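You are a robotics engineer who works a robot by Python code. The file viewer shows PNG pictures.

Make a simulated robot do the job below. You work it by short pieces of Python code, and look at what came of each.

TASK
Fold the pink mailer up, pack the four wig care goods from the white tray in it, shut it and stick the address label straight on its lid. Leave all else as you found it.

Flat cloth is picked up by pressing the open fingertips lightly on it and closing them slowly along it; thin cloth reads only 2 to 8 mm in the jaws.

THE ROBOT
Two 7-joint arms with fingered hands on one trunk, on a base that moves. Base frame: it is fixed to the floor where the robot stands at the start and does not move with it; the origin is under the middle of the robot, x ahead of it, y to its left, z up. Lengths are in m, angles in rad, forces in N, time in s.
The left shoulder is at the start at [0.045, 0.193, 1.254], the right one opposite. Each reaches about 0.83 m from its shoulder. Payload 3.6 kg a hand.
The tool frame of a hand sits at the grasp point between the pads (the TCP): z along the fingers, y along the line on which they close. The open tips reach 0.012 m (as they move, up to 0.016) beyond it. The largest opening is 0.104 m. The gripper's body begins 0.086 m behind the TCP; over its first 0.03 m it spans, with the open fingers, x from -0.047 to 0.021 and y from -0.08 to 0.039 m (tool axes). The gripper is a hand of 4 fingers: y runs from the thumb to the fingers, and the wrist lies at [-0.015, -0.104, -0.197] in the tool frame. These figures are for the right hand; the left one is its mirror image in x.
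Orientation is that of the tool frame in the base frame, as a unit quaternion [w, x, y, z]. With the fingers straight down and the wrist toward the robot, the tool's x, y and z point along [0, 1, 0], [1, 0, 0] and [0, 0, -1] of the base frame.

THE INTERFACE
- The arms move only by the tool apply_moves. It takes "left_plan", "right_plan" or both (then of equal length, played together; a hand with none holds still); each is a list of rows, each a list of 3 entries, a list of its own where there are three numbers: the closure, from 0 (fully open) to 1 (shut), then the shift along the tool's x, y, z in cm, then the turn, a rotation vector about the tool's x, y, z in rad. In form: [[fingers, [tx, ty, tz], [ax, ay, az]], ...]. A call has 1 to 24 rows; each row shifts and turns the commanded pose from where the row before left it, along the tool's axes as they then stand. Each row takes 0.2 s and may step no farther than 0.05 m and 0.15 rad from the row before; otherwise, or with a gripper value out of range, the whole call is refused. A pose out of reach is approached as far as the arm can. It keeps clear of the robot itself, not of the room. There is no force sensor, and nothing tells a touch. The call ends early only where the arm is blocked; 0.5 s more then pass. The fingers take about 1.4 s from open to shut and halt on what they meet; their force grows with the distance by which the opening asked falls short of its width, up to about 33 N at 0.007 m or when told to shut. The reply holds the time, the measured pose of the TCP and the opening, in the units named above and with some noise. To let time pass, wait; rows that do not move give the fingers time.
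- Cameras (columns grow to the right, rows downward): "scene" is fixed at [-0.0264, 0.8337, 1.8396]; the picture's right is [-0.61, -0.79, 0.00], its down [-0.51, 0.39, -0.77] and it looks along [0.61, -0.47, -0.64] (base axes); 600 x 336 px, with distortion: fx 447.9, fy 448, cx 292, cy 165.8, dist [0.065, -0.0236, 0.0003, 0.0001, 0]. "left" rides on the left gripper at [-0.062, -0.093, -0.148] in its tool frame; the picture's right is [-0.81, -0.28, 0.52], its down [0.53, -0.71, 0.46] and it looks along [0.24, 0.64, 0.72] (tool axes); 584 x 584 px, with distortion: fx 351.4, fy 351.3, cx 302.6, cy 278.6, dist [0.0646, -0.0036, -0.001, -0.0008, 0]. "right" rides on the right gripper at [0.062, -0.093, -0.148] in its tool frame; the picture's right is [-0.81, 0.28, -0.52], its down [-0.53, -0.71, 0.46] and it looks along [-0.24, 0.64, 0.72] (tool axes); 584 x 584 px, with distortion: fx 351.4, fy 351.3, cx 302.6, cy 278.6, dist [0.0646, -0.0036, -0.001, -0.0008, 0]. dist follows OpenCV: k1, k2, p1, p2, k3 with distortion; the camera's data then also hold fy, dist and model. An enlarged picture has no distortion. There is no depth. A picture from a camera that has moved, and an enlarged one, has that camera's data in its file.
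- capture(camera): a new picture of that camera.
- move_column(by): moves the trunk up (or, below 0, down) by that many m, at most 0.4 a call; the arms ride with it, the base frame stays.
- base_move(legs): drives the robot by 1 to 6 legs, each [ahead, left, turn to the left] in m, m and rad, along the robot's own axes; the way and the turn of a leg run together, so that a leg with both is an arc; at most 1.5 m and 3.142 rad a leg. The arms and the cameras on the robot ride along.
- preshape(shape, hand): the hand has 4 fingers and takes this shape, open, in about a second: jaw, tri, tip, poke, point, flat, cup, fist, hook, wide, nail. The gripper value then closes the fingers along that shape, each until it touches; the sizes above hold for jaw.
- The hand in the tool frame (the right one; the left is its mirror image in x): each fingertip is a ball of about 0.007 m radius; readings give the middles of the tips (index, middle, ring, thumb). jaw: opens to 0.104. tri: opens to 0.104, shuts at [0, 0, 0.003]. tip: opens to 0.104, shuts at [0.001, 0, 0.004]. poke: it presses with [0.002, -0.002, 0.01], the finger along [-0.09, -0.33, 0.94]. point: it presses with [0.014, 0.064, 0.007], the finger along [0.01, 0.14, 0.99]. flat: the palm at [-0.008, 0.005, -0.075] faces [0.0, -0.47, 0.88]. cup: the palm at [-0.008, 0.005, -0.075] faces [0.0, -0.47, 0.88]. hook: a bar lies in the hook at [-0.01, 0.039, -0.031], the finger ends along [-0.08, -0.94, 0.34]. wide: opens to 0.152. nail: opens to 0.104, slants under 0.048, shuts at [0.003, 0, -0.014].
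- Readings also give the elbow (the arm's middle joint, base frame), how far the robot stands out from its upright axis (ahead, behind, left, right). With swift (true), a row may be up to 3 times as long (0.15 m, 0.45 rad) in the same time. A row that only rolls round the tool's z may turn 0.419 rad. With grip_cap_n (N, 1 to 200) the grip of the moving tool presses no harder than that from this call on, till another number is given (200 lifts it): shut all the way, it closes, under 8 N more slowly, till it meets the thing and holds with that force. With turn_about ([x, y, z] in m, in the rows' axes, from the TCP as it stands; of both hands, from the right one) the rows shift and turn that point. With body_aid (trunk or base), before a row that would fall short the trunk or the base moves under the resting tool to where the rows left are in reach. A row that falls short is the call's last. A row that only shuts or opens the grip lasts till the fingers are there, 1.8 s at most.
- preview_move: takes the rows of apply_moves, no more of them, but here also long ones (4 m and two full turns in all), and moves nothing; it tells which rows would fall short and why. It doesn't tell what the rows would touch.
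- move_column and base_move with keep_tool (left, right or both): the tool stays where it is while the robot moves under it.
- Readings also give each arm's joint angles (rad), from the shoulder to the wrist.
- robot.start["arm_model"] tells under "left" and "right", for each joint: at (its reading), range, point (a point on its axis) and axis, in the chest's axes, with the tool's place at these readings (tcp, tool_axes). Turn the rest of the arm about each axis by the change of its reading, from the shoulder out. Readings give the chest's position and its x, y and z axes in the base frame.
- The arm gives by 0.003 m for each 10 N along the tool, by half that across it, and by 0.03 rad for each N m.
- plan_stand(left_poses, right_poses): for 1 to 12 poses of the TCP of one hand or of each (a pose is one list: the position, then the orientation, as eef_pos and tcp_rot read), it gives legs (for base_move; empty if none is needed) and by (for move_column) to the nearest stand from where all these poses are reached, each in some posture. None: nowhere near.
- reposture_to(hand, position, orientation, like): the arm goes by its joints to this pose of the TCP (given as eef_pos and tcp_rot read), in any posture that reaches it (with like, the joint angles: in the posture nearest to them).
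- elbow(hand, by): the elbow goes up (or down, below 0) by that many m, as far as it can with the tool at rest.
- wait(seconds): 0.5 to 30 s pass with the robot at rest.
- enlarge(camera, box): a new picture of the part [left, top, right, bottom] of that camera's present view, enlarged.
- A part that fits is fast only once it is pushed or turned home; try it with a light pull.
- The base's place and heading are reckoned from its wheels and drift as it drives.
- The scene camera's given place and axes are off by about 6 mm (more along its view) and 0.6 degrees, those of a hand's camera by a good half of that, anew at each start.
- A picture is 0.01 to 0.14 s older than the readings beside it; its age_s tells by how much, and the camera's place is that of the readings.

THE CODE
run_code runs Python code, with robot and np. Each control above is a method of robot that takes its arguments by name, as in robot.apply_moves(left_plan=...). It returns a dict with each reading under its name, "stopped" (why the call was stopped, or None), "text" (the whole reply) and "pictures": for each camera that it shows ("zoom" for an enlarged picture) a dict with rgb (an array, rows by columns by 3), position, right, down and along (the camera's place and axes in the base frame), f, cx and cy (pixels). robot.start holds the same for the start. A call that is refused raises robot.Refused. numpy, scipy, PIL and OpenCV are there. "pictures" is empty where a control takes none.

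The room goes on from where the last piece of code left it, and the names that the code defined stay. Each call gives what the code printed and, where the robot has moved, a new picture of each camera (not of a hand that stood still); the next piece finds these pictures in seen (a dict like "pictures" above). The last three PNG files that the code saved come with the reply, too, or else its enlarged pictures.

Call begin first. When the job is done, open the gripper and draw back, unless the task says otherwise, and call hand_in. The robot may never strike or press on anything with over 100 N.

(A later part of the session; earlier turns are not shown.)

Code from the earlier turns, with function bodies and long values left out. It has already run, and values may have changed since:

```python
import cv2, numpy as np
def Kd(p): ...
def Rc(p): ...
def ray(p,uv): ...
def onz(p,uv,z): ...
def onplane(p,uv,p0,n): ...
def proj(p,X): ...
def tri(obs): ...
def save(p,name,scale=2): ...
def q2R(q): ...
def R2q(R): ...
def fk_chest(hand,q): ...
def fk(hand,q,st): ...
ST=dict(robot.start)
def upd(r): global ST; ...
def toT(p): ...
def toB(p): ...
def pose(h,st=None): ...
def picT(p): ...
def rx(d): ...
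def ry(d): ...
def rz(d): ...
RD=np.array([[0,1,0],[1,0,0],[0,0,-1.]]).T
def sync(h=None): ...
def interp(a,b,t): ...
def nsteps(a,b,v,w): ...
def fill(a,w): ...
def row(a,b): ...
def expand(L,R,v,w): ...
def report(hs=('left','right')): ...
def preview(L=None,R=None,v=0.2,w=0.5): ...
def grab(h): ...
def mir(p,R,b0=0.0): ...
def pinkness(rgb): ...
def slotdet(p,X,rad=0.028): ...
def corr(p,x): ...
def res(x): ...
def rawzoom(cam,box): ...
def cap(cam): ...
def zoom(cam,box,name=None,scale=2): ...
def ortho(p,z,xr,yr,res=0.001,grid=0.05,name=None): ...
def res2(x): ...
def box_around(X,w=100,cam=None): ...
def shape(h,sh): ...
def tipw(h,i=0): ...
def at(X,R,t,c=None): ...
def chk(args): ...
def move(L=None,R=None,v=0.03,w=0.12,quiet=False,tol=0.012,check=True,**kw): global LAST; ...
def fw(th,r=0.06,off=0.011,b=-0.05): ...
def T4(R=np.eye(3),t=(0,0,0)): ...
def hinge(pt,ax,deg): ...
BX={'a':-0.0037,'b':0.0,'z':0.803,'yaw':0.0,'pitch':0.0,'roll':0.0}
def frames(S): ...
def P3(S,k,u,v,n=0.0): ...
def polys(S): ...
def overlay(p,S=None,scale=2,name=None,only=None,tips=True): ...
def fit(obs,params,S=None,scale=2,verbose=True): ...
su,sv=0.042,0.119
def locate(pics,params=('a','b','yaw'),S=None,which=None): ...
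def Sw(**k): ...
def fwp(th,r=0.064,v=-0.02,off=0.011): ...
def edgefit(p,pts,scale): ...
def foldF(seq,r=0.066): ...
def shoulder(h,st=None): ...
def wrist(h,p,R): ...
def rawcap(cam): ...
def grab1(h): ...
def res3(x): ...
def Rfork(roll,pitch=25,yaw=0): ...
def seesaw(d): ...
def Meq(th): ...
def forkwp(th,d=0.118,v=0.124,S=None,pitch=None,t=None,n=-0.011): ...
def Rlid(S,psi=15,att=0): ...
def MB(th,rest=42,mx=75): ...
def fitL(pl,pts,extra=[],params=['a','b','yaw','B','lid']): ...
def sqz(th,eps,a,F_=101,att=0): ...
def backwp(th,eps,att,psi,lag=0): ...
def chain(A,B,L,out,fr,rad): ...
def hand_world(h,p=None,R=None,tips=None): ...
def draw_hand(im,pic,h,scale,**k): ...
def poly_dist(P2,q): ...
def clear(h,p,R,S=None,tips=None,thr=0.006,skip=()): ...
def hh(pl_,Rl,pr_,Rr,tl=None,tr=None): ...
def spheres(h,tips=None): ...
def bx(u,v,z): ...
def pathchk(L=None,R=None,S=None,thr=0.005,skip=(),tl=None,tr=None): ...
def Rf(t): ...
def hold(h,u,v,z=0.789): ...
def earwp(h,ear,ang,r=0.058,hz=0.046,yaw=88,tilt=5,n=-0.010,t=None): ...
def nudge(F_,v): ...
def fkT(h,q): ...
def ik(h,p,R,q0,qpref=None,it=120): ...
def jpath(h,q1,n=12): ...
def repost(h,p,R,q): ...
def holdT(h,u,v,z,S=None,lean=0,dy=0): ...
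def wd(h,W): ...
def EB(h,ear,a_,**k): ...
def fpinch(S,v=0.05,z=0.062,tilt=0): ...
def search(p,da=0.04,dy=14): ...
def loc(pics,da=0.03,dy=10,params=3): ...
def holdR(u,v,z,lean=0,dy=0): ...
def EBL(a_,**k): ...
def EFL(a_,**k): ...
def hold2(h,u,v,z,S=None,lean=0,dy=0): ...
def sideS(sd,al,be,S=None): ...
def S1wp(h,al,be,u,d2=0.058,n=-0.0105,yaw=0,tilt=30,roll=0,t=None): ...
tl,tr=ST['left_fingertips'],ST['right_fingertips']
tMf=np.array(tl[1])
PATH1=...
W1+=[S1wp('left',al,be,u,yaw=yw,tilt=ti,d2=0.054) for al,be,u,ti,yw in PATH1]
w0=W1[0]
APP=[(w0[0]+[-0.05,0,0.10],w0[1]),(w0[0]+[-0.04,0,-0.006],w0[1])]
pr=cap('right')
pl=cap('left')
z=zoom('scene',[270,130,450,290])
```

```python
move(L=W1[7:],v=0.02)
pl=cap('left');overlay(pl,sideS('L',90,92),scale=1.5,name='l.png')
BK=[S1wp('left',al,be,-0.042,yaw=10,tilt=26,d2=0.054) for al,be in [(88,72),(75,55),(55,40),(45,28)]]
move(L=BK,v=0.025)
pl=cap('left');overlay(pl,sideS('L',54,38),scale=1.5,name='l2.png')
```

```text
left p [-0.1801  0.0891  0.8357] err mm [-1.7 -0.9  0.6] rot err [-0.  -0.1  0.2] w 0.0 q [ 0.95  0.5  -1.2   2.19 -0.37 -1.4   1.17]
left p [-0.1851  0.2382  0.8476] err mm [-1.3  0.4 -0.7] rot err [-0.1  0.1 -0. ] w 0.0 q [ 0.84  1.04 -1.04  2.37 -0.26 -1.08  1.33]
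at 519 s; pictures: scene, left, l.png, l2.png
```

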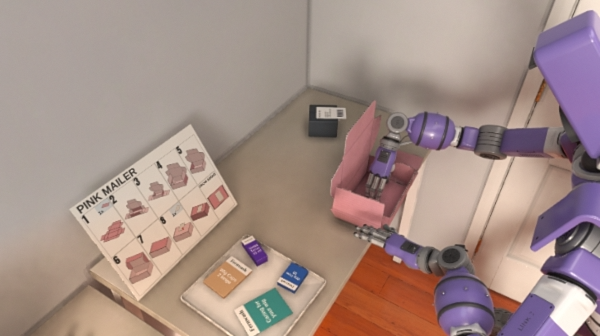

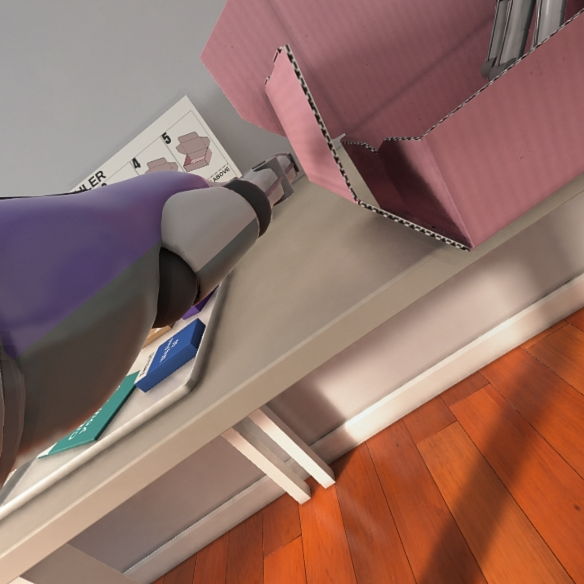

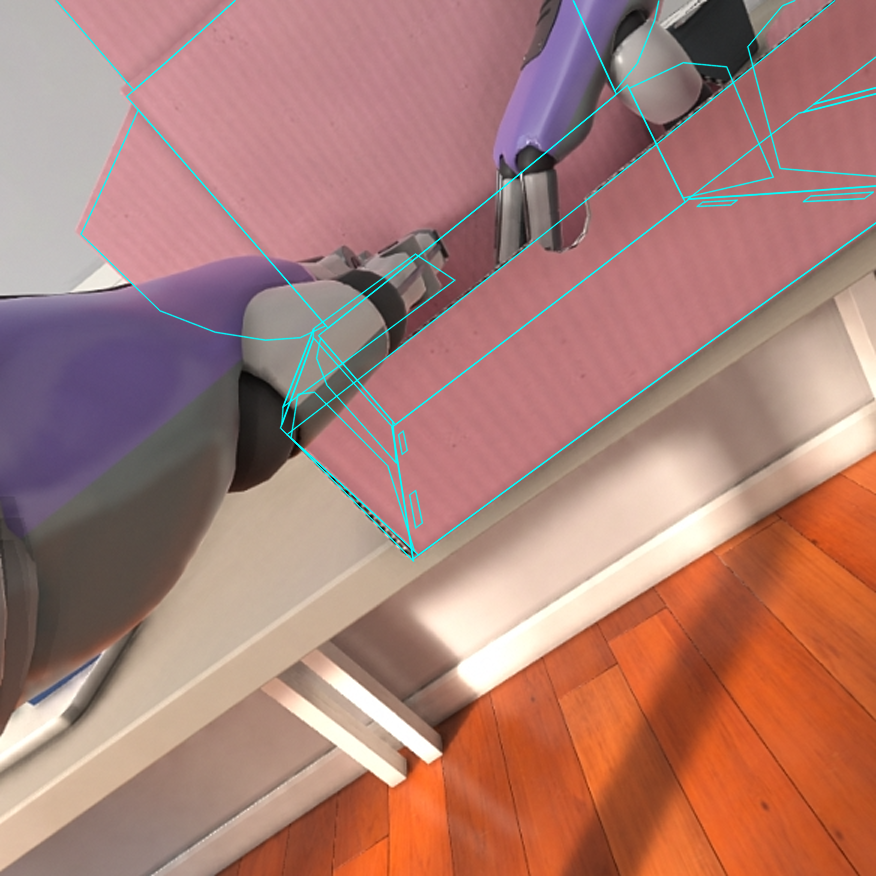

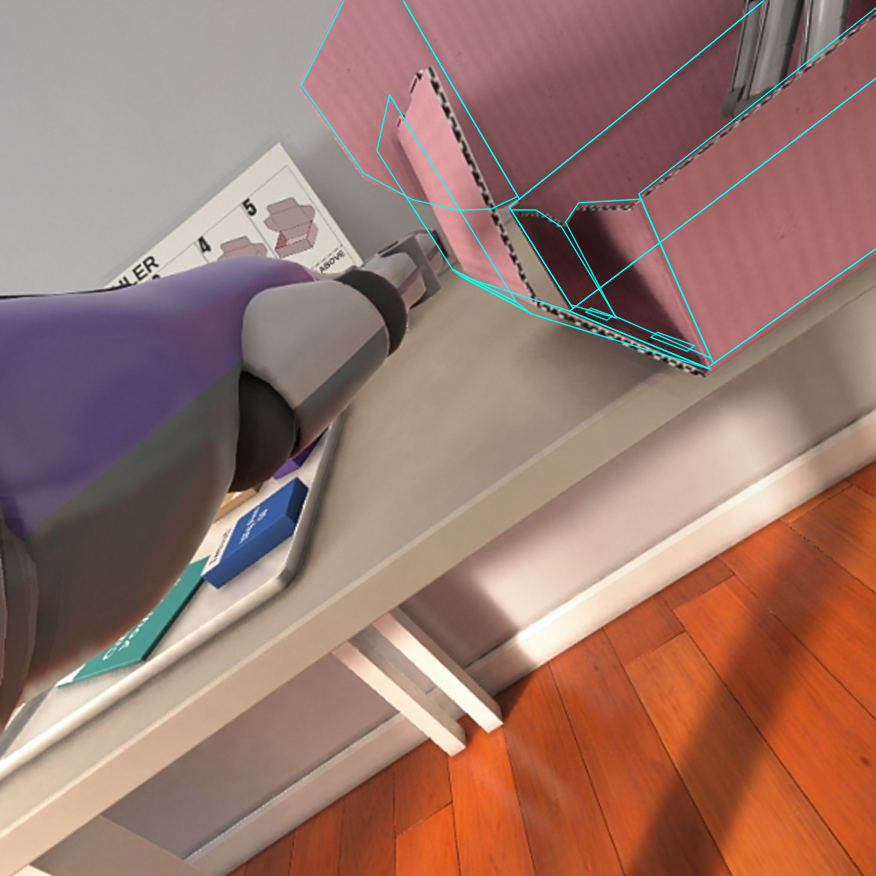

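```python
z=zoom('left',[290,130,430,270],'z.png',1.5)
fit([(pl,'iL',(-0.073,0.293),(433,69)),(pl,'oL',(-0.08,0.206),(540,312))],['oL','sL','iL'],S=sideS('L',55,46),scale=1.5)
BX.update(oL=55,sL=23,iL=23)
p,R=pose('left');move(L=[(p+[-0.02,0.04,0.03],R),(p+[0.0,0.06,0.12],rz(-45)@ry(-15)@RD)])
shape('left','jaw')
def jawtips(h,c):
    y=0.059-0.052*c;T=np.array([[0.006,y,0.0035],[-0.011,y,0.004],[-0.028,y+0.001,0.0],[0,-y-0.001,0.0025]])
    if h=='left': T[:,0]*=-1
    return T
def S2wp(h,al,be,d2=0.058,h1=0.058,tilt=None,c=None,u=-0.005,nf=-0.0095,nt=-0.0095,yaw=90):
    sd='L' if h=='left' else 'R';sg=1 if h=='left' else -1
    S=sideS(sd,al,be);Fp=P3(S,'i'+sd,u,sg*(0.213+d2),nf);Tp=P3(S,'o'+sd,u,sg*(0.125+h1),nt)
    d=rz(-BX['yaw'])@(Fp-Tp)
    if tilt is None: tilt=np.degrees(np.arctan2(d[2],-sg*d[1]))
    if c is None: c=float(np.clip((0.119-np.linalg.norm(d))/0.104,0,1))
    R=rz(BX['yaw']-sg*yaw)@ry(-tilt)@RD
    return at(Fp,R,[0,0.059-0.052*c,0.0035],c),tilt
P2=[dict(al=48,be=40,tilt=42,c=0),dict(al=55,be=46,tilt=42,c=0),dict(al=72,be=50,tilt=42,c=0.05),dict(al=86,be=58,tilt=42,c=0.2),dict(al=90,be=75,h1=0.06),dict(al=90,be=92,h1=0.06),dict(al=90,be=108,h1=0.058),dict(al=90,be=124,d2=0.056,h1=0.054),dict(al=90,be=140,d2=0.054,h1=0.046),dict(al=90,be=156,d2=0.052,h1=0.038),dict(al=90,be=170,d2=0.05,h1=0.034),dict(al=90,be=180,d2=0.05,h1=0.032)]
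W2=[]
for k in P2:
    w,ti=S2wp('left',**k);W2.append(w);T=jawtips('left',w[2]);wr=w[0]+w[1]@np.array([0.015,-0.104,-0.197])
    print(k['al'],k['be'],'tilt %.0f c %.2f'%(ti,w[2]),w[0],'wr',wr,clear('left',w[0],w[1],sideS('L',k['al'],k['be']),T,thr=0.008),hh(w[0],w[1],*pose('right'),T,tr))
```

```text
{'oL': np.float64(54.7839), 'sL': np.float64(2.0496), 'iL': np.float64(47.4444)} res mm [0.  2.6]
left p [-0.1861  0.2984  0.967 ] err mm [-1.   0.3 -0.6] rot err [ 0.1 -0.2 -0.1] w 0.0 q [ 1.27  1.47 -0.89  2.23  1.51 -0.63 -0.08]
48 40 tilt 42 c 0.00 [-0.0738  0.2415  0.89  ] wr [-0.0643  0.451   0.9669] ['iL/f1_7 -1', 'iL/f0_7 -1'] f1_7-f1_3 187
55 46 tilt 42 c 0.00 [-0.0732  0.2194  0.8977] wr [-0.0637  0.4288  0.9745] ['iL/f1_7 -1', 'iL/f0_7 -1'] f1_7-f1_3 170
72 50 tilt 42 c 0.05 [-0.072   0.1728  0.9057] wr [-0.0625  0.3822  0.9825] ['iL/f1_7 -1', 'iL/f0_7 -1'] f1_7-f1_2 133
86 58 tilt 42 c 0.20 [-0.0708  0.1269  0.9016] wr [-0.0613  0.3363  0.9784] ['iL/f1_7 -1', 'iL/f0_7 -1'] f1_7-f1_2 94
90 75 tilt 37 c 0.33 [-0.0702  0.1046  0.8911] wr [-0.0605  0.3065  0.9858] ['eFL/t_8 2', 'eBL/t_8 8', 'oL/t_8 -0', 'oL/t_7 8', 'iL/f1_7 -1', 'iL/f0_7 -1'] f1_7-f1_2 68
90 92 tilt 25 c 0.37 [-0.0701  0.1011  0.8827] wr [-0.0597  0.278   1.0185] ['eFL/t_8 1', 'eFL/t_7 8', 'eBL/t_8 8', 'oL/t_8 -1', 'oL/t_7 6', 'iL/f1_7 -1', 'iL/f0_7 -1'] f1_7-f1_3 55
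90 108 tilt 14 c 0.42 [-0.0701  0.1003  0.8732] wr [-0.059   0.2491  1.0393] ['eFL/t_8 1', 'eFL/t_7 6', 'eBL/t_8 7', 'oL/t_8 -1', 'oL/t_7 5', 'iL/f1_7 -1', 'iL/f0_7 -1'] f1_7-f1_3 47
90 124 tilt 6 c 0.49 [-0.0702  0.1027  0.8636] wr [-0.0584  0.2264  1.049 ] ['eFL/t_8 1', 'eFL/t_7 5', 'eBL/t_8 7', 'oL/t_8 -1', 'oL/t_7 4', 'iL/f1_7 -1', 'iL/f0_7 -1'] f1_5-f1_3 42
90 140 tilt 2 c 0.59 [-0.0703  0.1072  0.8532] wr [-0.0582  0.2187  1.0462] ['eFL/t_8 0', 'eFL/t_7 5', 'eBL/t_8 7', 'oL/t_8 -1', 'oL/t_7 4', 'iL/f1_7 -1', 'iL/f0_7 -1'] f1_5-f1_3 44
90 156 tilt 1 c 0.70 [-0.0705  0.113   0.8445] wr [-0.0583  0.2208  1.0396] ['eFL/t_8 -0', 'eFL/t_7 5', 'eBL/t_8 6', 'oL/t_8 -1', 'oL/t_7 4', 'iL/f1_7 -1', 'iL/f0_7 -1'] f1_3-f1_3 51
90 170 tilt 0 c 0.81 [-0.0706  0.1188  0.8401] wr [-0.0583  0.2233  1.0371] ['eFL/t_8 -0', 'eFL/t_7 5', 'eBL/t_8 6', 'oL/t_8 -1', 'oL/t_7 5', 'iL/f1_7 -1', 'iL/f0_7 -1'] f1_3-f1_3 57
90 180 tilt -2 c 0.89 [-0.0707  0.1229  0.8376] wr [-0.0582  0.2196  1.0384] ['eFL/t_8 -0', 'eFL/t_7 5', 'eBL/f1_7 6', 'eBL/t_8 6', 'oL/t_8 -1', 'oL/t_7 5', 'iL/f1_7 -1', 'iL/f0_7 -1'] f1_3-f1_3 62
at 522 s; pictures: scene, left, z.png
```

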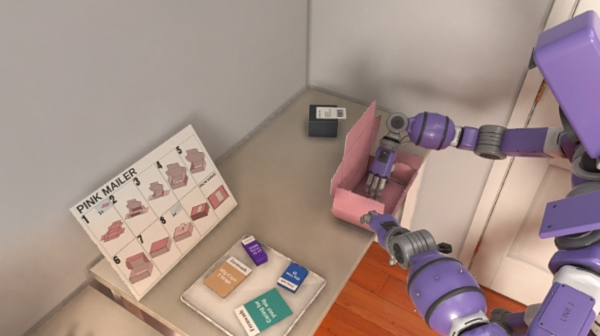

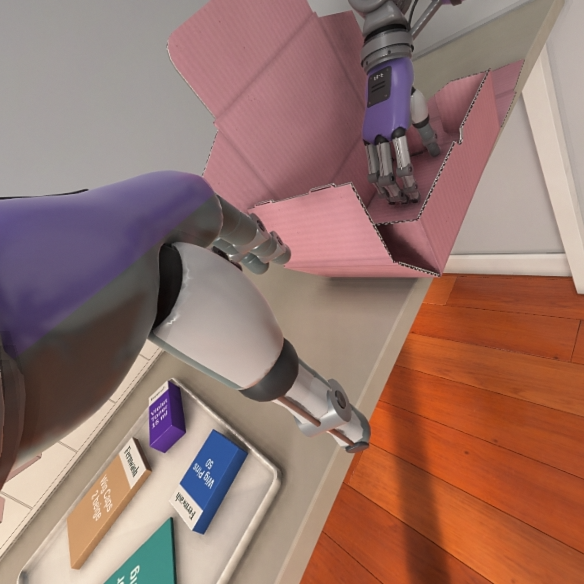

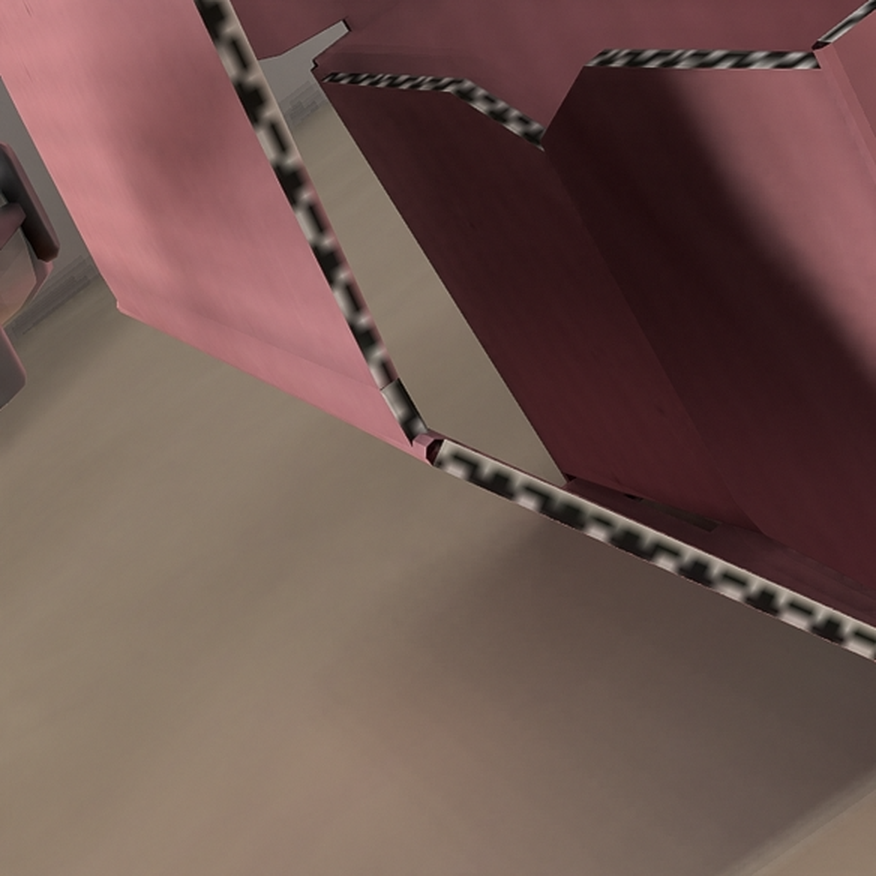

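```python
def sideS(sd,al,be,S=None): 
    s=float(np.interp(be,[0,20,46,92,150,180],[0,12,38,62,86,90]))
    S2=dict(S or BX);S2.update({'o'+sd:al,'s'+sd:s,'i'+sd:be-s});return S2
BX.update(sL=39,iL=8)
move(R=[hold2('right',0.0,-0.054,0.817)],v=0.01)
upd(robot.base_move(legs=[[0.10,0,0]],keep_tool='right'));sync()
print(pose('left')[0],shoulder('left'))
move(R=[hold2('right',0.0,-0.054,0.8045)],v=0.008)
W2=[S2wp('left',**k)[0] for k in P2]
w0=W2[0]
APP=[(w0[0]+[0,0.03,0.03],w0[1],0.0),w0]
pathchk(L=APP)
print(preview(L=APP+W2)[:300])
pl=cap('left');overlay(pl,scale=1.5,name='l.png')
```

```text
right p [-0.062  -0.0521  0.8197] err mm [ 0.9 -0.6 -1.1] rot err [ 0.1 -0.1  0.1] w 0.0829 q [ 1.37  0.43 -0.65  1.07  1.37 -1.52 -1.29]
[-0.0855  0.296   0.9672] [-0.4666  0.2803  1.1697]
right p [-0.0637 -0.05    0.8132] err mm [-1.3  1.3  5.3] rot err [ 0.5 -0.3 -0. ] w 0.0811 q [ 1.07  0.63 -0.58  1.63  1.4  -1.47 -1.05]
clear: {} hands f1_7-f1_3 189
every row is in reach
left fingertips at the last pose, as now bent (base frame): [[0.605, 0.034, 0.832], [0.621, 0.04, 0.831], [0.637, 0.045, 0.835], [0.565, 0.146, 0.838]]
at 526 s; pictures: scene, right, left, l.png
```

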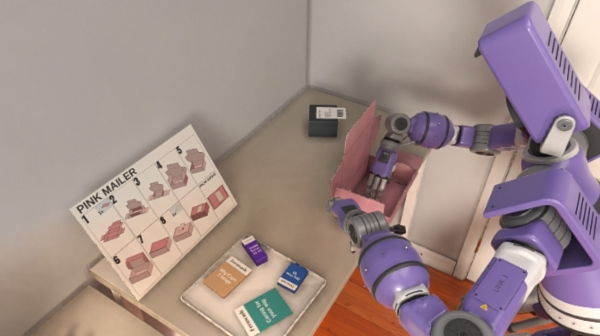

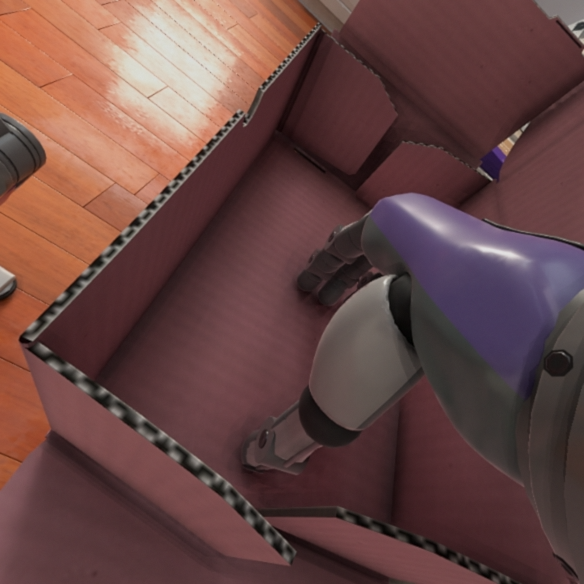

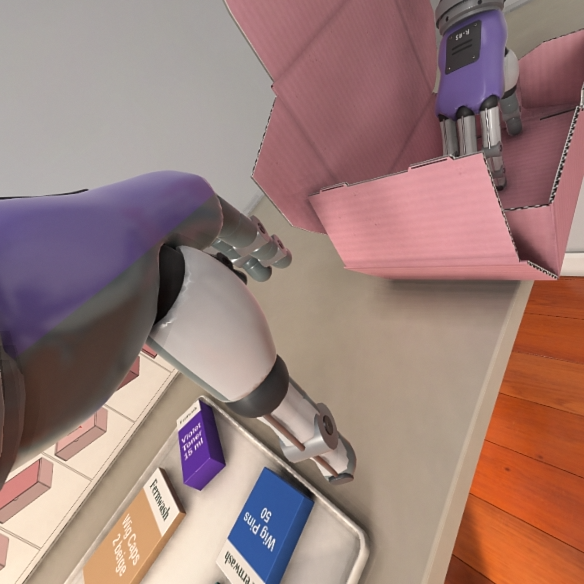

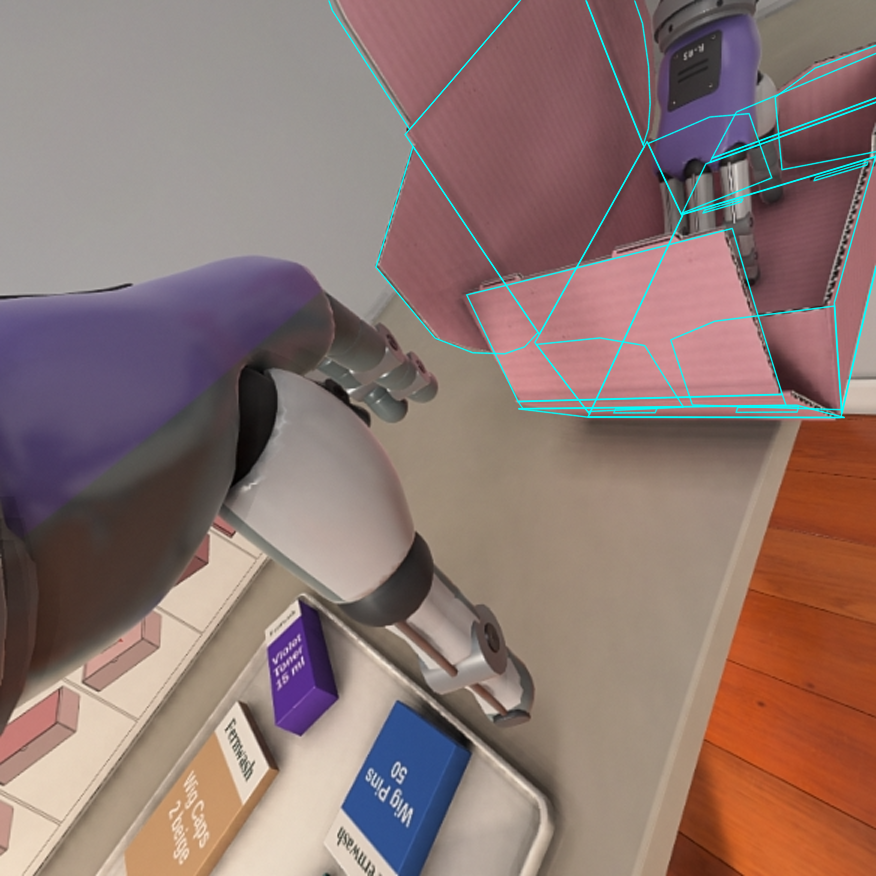

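```python
move(L=APP,grip_cap_n=25)
move(L=W2[1:7],v=0.018,w=0.09)
print(ST['left_fingertips'],W2[6][2])
pl=cap('left');pr=cap('right');S=sideS('L',90,108)
overlay(pl,S,scale=1.5,name='l.png');overlay(pr,S,scale=1.5,name='r.png')
```

```text
left p [-0.0753  0.2407  0.8897] err mm [-1.6  0.6 -0.7] rot err [-0.2 -0.2  0.2] w 0.1032 q [ 1.08  0.96 -0.79  1.48  2.5  -1.18 -1.64]
left p [-0.0712  0.0997  0.8724] err mm [-1.1 -0.  -0.1] rot err [-0.1  0.1  0.1] w 0.0613 q [ 1.57  0.74 -1.31  1.76  1.78 -0.86 -0.79]
[[-0.0059, 0.0365, 0.0042], [0.0103, 0.038, 0.004], [0.0269, 0.0383, 0.0004], [0.0001, -0.0389, 0.0034]] 0.4137934725849012
at 532 s; pictures: scene, left, l.png, r.png
```

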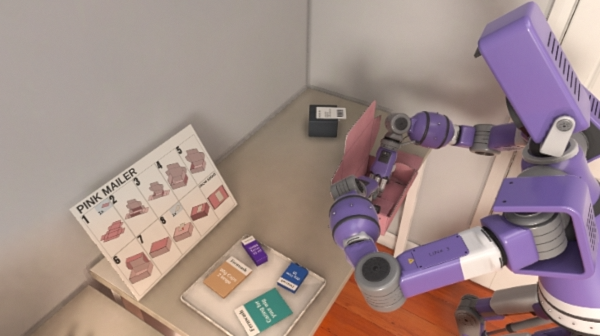

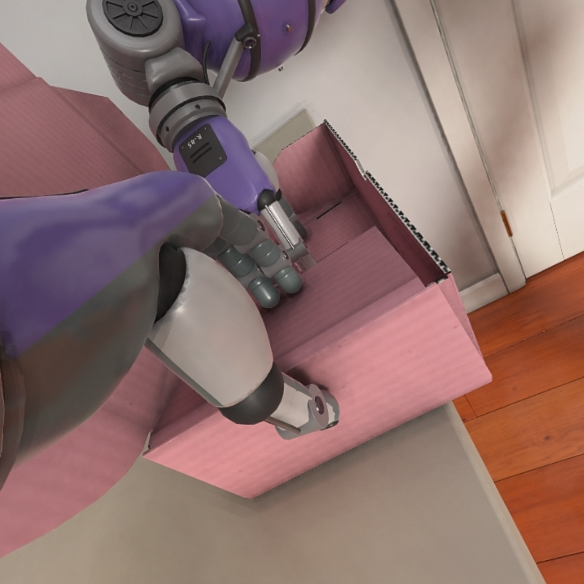

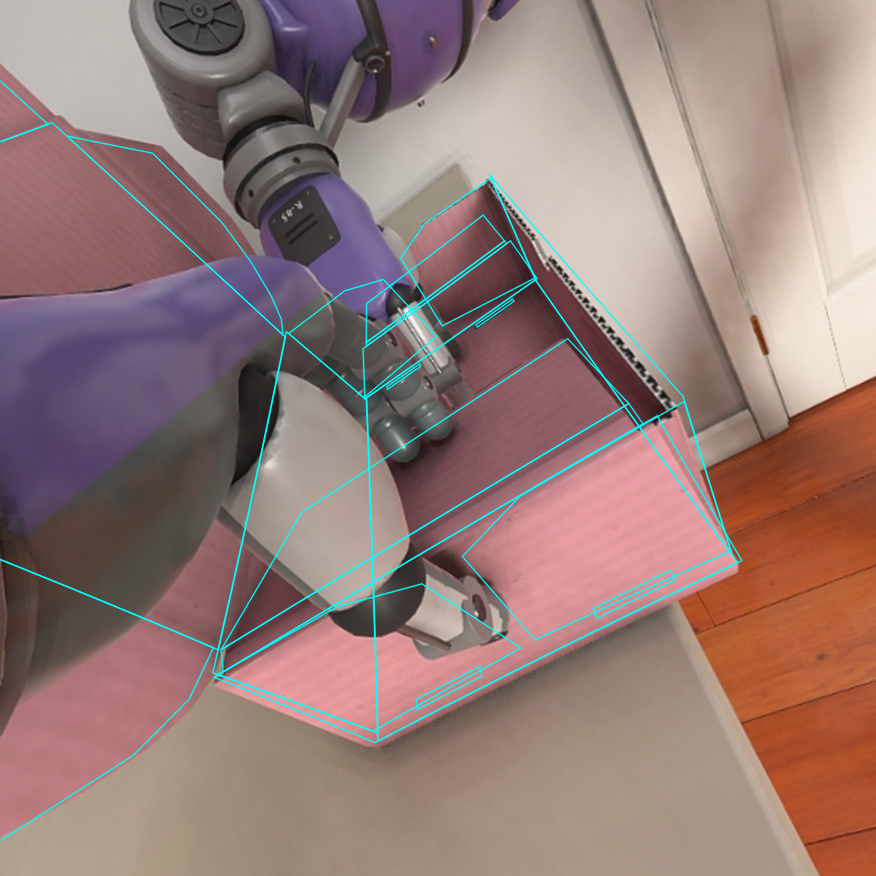

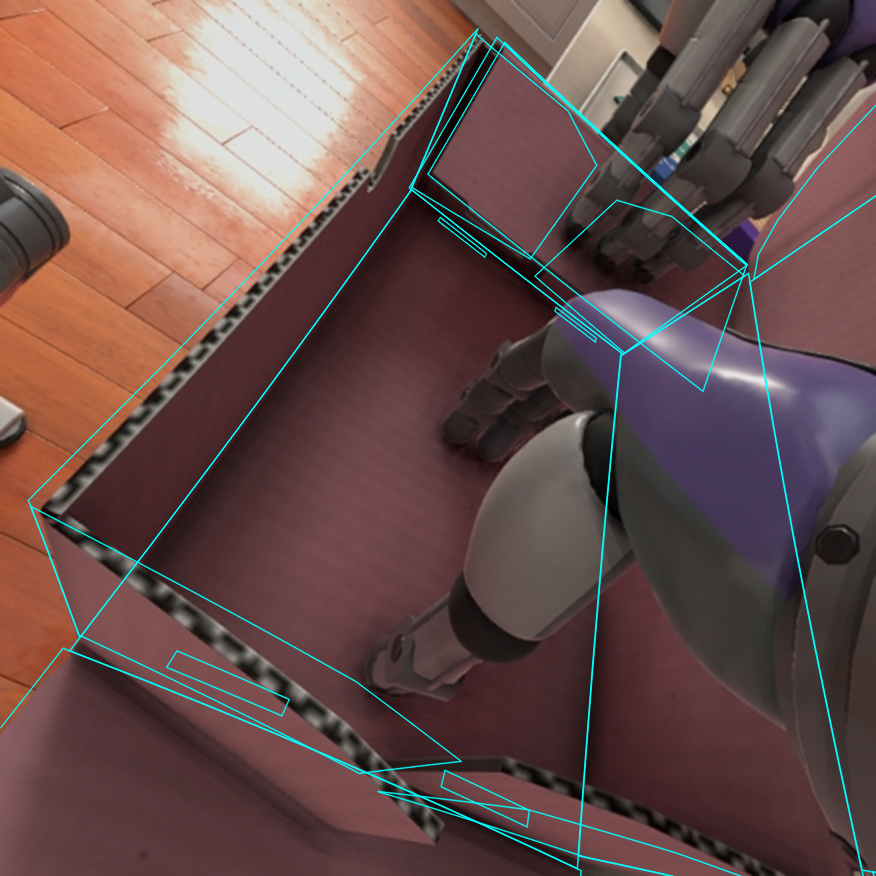

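```python
move(L=W2[7:10],v=0.012,w=0.09)
print(ST['left_fingertips'],W2[9][2])
pl=cap('left');pr=cap('right');S=sideS('L',90,156)
overlay(pl,S,scale=1.5,name='l.png');z=zoom('right',[250,0,510,260]);overlay(z,S,scale=1.5,name='r.png',only=['iL','base'])
```

```text
left p [-0.0712  0.1136  0.8512] err mm [-0.8  0.7  7.2] rot err [-0.5 -0.2  0.1] w 0.0285 q [ 1.65  0.68 -1.41  1.74  1.6  -0.97 -0.62]
[[-0.0055, 0.0171, 0.0016], [0.0112, 0.0179, 0.0025], [0.0273, 0.0185, 0.0004], [-0.0005, -0.0124, 0.0002]] 0.6988582188558633
at 534 s; pictures: scene, left, l.png, r.png
```

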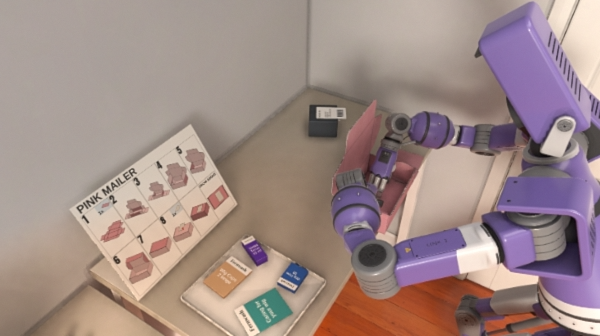

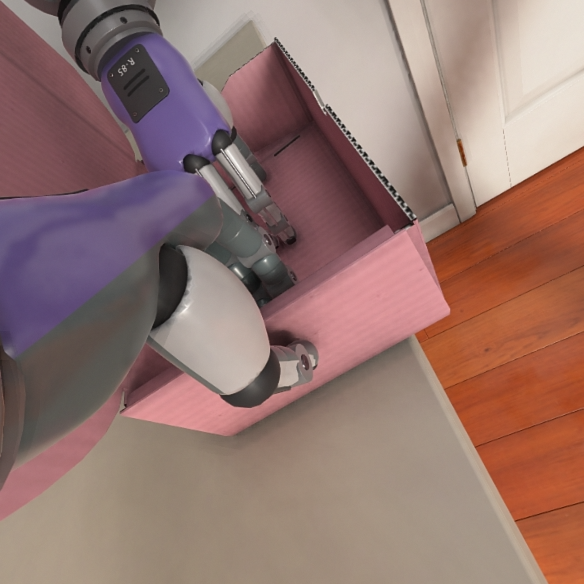

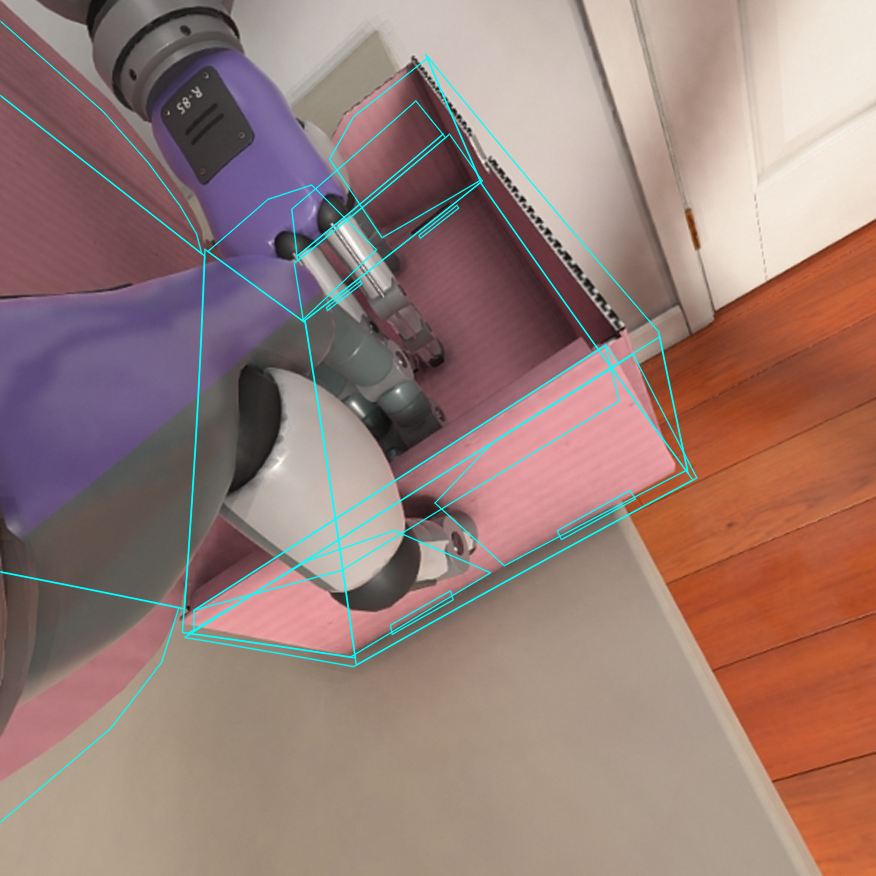

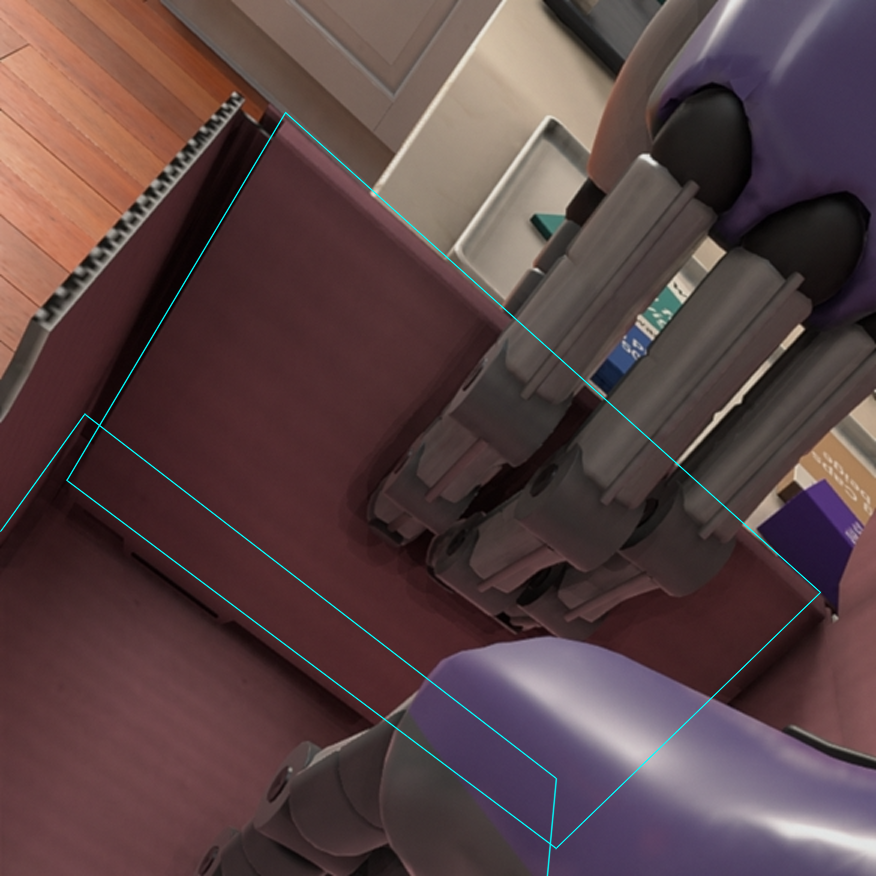

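```python
r=upd(robot.wait(seconds=0.5));print(r['text'][:1500])
report(['left','right'])
pl=cap('left');pr=cap('right')
zoom('left',[150,160,470,480],'z.png',1.5);zoom('right',[250,100,400,250],'z2.png',1.5);zoom('scene',[310,130,430,240],'z3.png',1.5)
```

```text
clock: 534.2
left_eef_pos: [0.5929, 0.0796, 0.8455]
left_tcp_rot: [-0.004, 0.981, 0.195, 0.0]
left_width: 0.0268
left_shape: jaw
left_fingertips: [[-0.0056, 0.0191, 0.0038], [0.0105, 0.0201, 0.0023], [0.0273, 0.0185, 0.0004], [-0.0001, -0.0177, 0.0014]]
left_joint angles: [1.648, 0.677, -1.417, 1.742, 1.587, -0.965, -0.611]
left_elbow: [0.3286, 0.3409, 1.0688]
right_eef_pos: [0.6604, -0.0699, 0.8147]
right_tcp_rot: [0.004, -0.194, 0.981, 0.006]
right_width: 0.0806
right_shape: wide
right_fingertips: [[0.0055, 0.049, 0.0045], [-0.0113, 0.044, 0.0028], [-0.0267, 0.0499, -0.0004], [0.0, -0.0499, 0.003]]
right_joint angles: [1.068, 0.635, -0.579, 1.635, 1.393, -1.466, -1.049]
right_elbow: [0.5153, -0.3683, 0.965]
trunk travel left (down, up): [-0.403, 0.133]
robot x, y, heading: [0.1667, -0.1071, 0.367]
stands out: [0.541, 0.26, 0.434, 0.443]
chest position: [0.2147, -0.0926, 1.1782]
chest axes: [[0.8247, 0.3145, -0.4701], [-0.3563, 0.9344, 0.0001], [0.4393, 0.1674, 0.8826]]
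left p [-0.0715  0.1127  0.8455] err mm [-1.  -0.2  1.5] rot err [ 0.1 -0.1 -0. ] w 0.0268 q [ 1.65  0.68 -1.42  1.74  1.59 -0.96 -0.61]
right p [-0.062  -0.0511  0.8147] err mm [0.3 0.2 6.8] rot err [ 0.5 -0.6 -0.1] w 0.0806 q [ 1.07  0.64 -0.58  1.64  1.39 -1.47 -1.05]
at 534 s; pictures: scene, left, z.png, z2.png, z3.png
```

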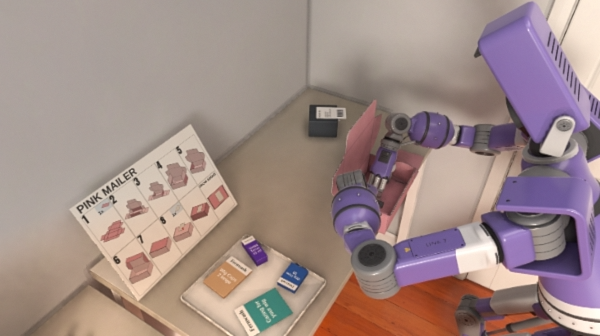

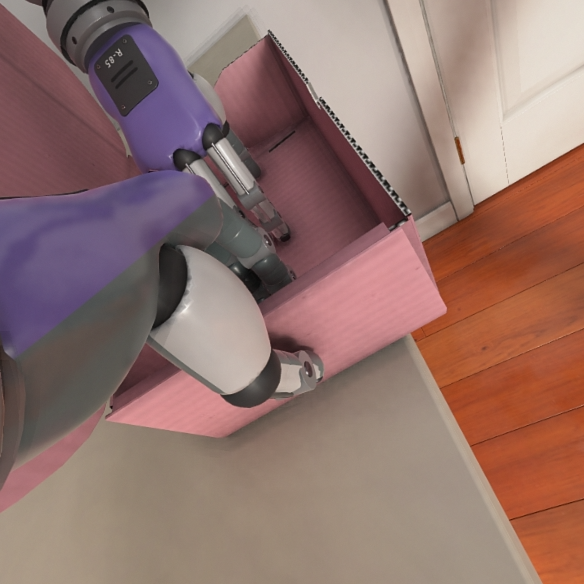

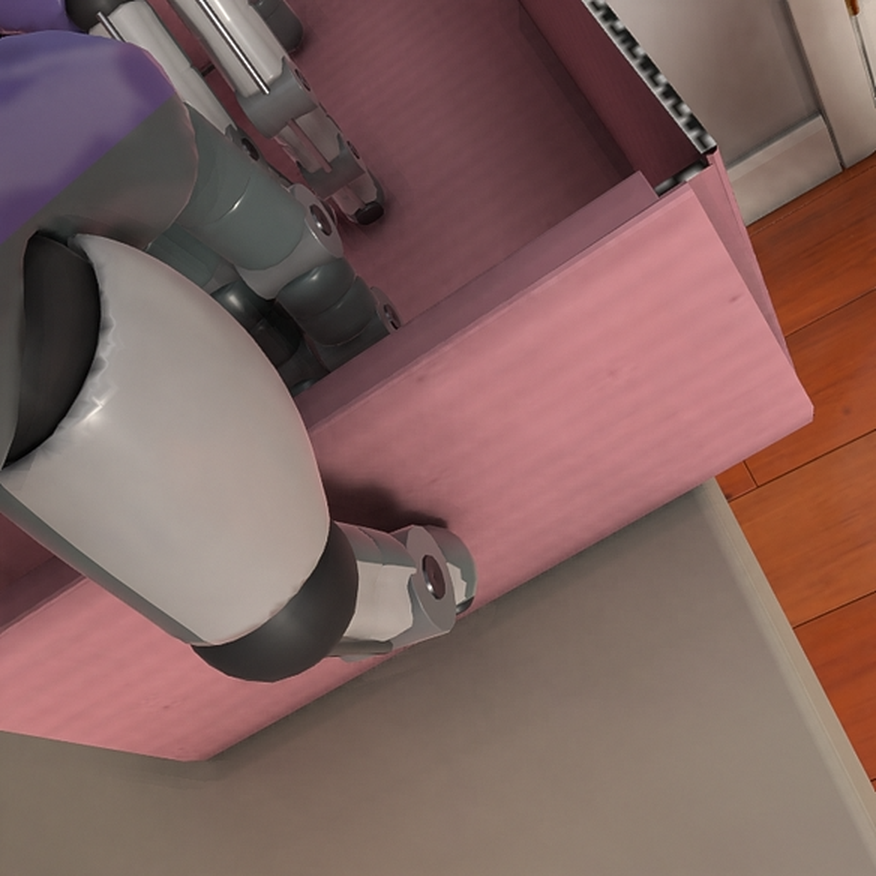

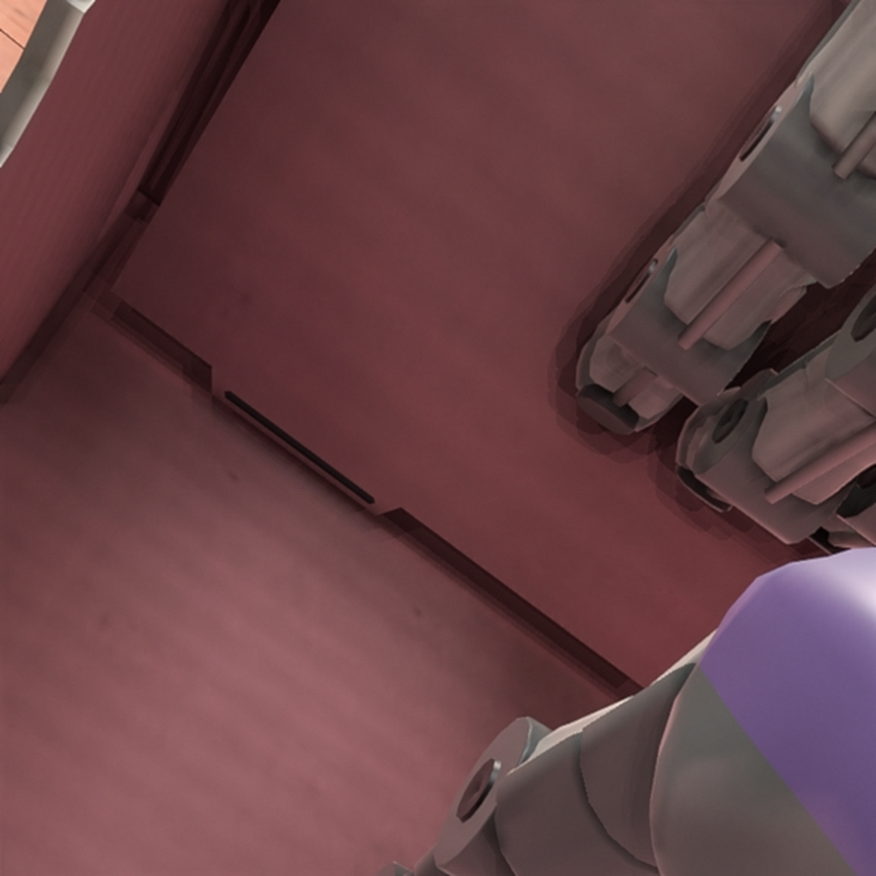

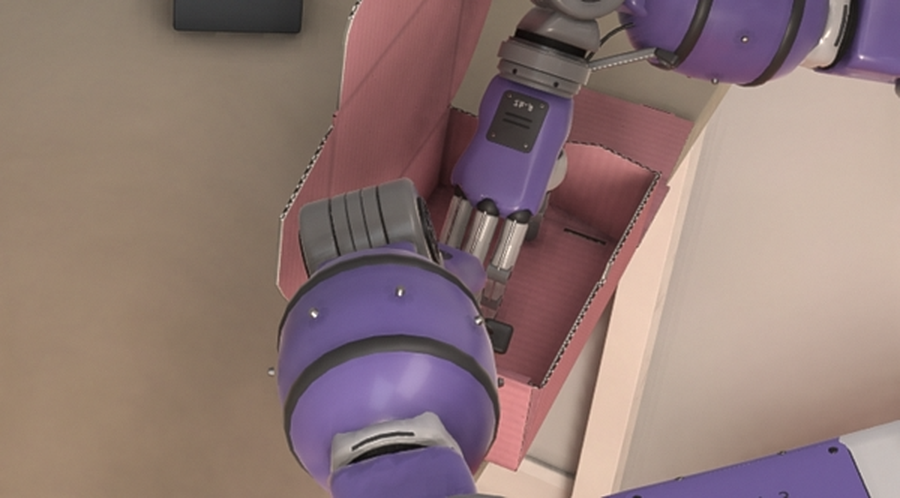

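```python
S=sideS('L',90,160)
fit([(pl,'base',(-0.08,0.1265,-0.002),(447,313)),(pl,'base',(0.08,0.1265,-0.002),(224,437)),(pl,'oL',(-0.08,0.205,-0.002),(403,228)),(pl,'oL',(0.08,0.205,-0.002),(107,420)),(pl,'base',(-su,-sv),(282,140)),(pl,'F',(-0.1585,-0.122),(269,31)),(pl,'F',(-0.1585,0.122),(411,214))],['a','b','yaw','oL','F'],S=S,scale=1)
BX.update({k:S[k] for k in('a','b','yaw','F')})
overlay(pl,S,scale=1.5,name='l.png');z=zoom('right',[250,0,510,260]);overlay(z,S,scale=1.5,name='r.png',only=['iL','base','slot0','slot1','slot2','slot3'])
Fi=np.linalg.inv(frames(BX)['base']);print([(Fi@np.r_[tipw('left',i),1])[:3] for i in range(4)])
```

```text
{'a': np.float64(-0.0613), 'b': np.float64(-0.0025), 'yaw': np.float64(1.3394), 'oL': np.float64(89.9284), 'F': np.float64(85.3846)} res mm [2.  1.7 0.2 2.4 0.3 3.8 1.1]
[array([-0.013 ,  0.0963,  0.0389]), array([0.0031, 0.0954, 0.0405]), array([0.0199, 0.097 , 0.0424]), array([-0.0076,  0.1331,  0.0416])]
at 534 s; pictures: l.png, r.png
```

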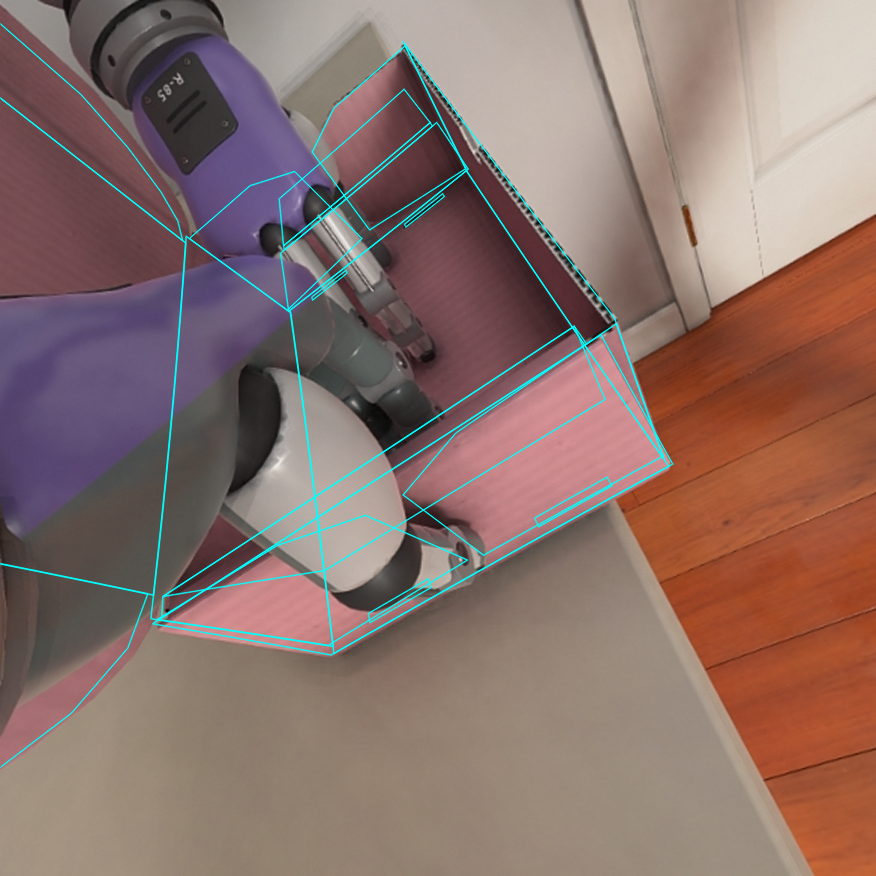

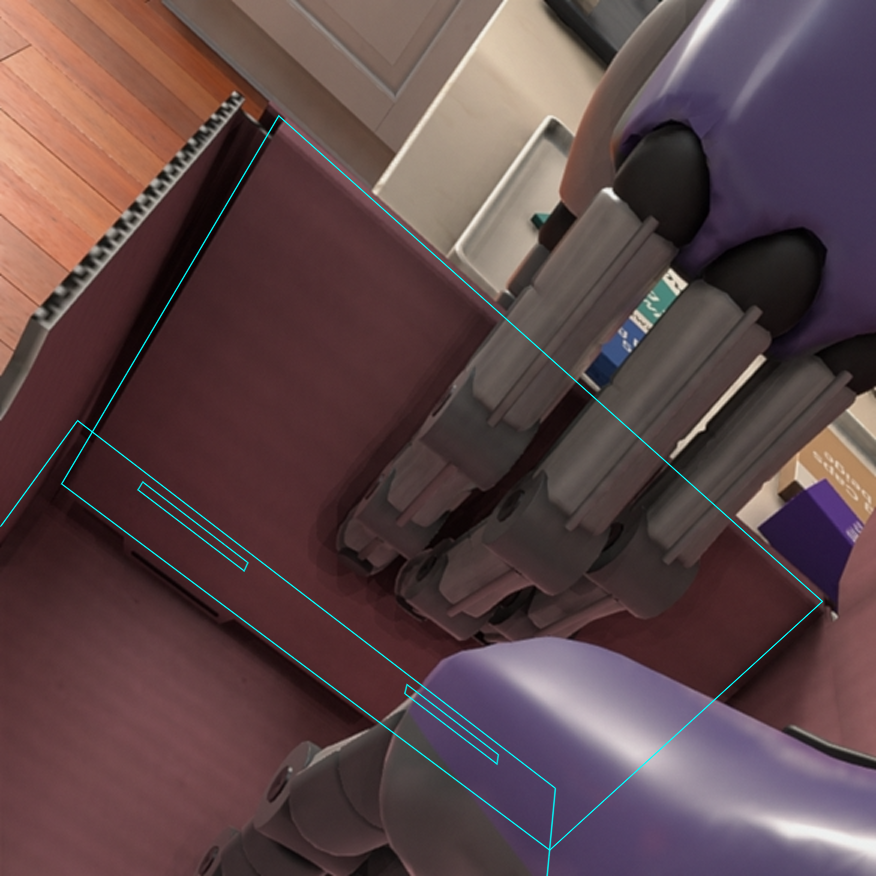

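```python
Rp=rz(BX['yaw']-90)@RD
def pin(v,z,c,u=-0.005): return (bx(u,v,z),Rp,c)
move(L=[pin(0.1165,0.8455,0.76),pin(0.119,0.8455,0.84)],v=0.003)
upd(robot.wait(seconds=0.5));report(['left'])
print([(Fi@np.r_[tipw('left',i),1])[:3] for i in range(4)])
zoom('right',[250,0,510,260],'z1.png',1.5)
move(L=[pin(0.121,0.8455,0.92),pin(0.122,0.8455,1.0)],v=0.003)
upd(robot.wait(seconds=0.5));report(['left'])
print([(Fi@np.r_[tipw('left',i),1])[:3] for i in range(4)])
zoom('right',[250,0,510,260],'z2.png',1.5)
```

```text
left p [-0.0699  0.1169  0.8452] err mm [-0.8  0.6 -0.3] rot err [-0.1 -0.3  0. ] w 0.0267 q [ 1.64  0.69 -1.41  1.74  1.6  -0.96 -0.63]
left p [-0.0709  0.117   0.8439] err mm [-1.8  0.7 -1.6] rot err [-0.2 -0.2  0.1] w 0.02 q [ 1.64  0.69 -1.41  1.74  1.6  -0.96 -0.64]
[array([-0.0129,  0.1037,  0.0381]), array([0.0043, 0.1024, 0.0385]), array([0.0213, 0.1025, 0.0425]), array([-0.0084,  0.1299,  0.0396])]
left p [-0.0705  0.1203  0.8449] err mm [-1.3  1.  -0.6] rot err [-0.2 -0.2  0.1] w 0.0115 q [ 1.65  0.7  -1.43  1.74  1.61 -0.95 -0.64]
left p [-0.0708  0.1204  0.8452] err mm [-1.6  1.  -0.3] rot err [-0.2 -0.2  0.1] w 0.0107 q [ 1.65  0.7  -1.43  1.75  1.61 -0.95 -0.64]
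[array([-0.0128,  0.1102,  0.0388]), array([0.0048, 0.11  , 0.0401]), array([0.0213, 0.1093, 0.0439]), array([-0.0075,  0.1295,  0.0408])]
at 538 s; pictures: scene, left, z1.png, z2.png
```

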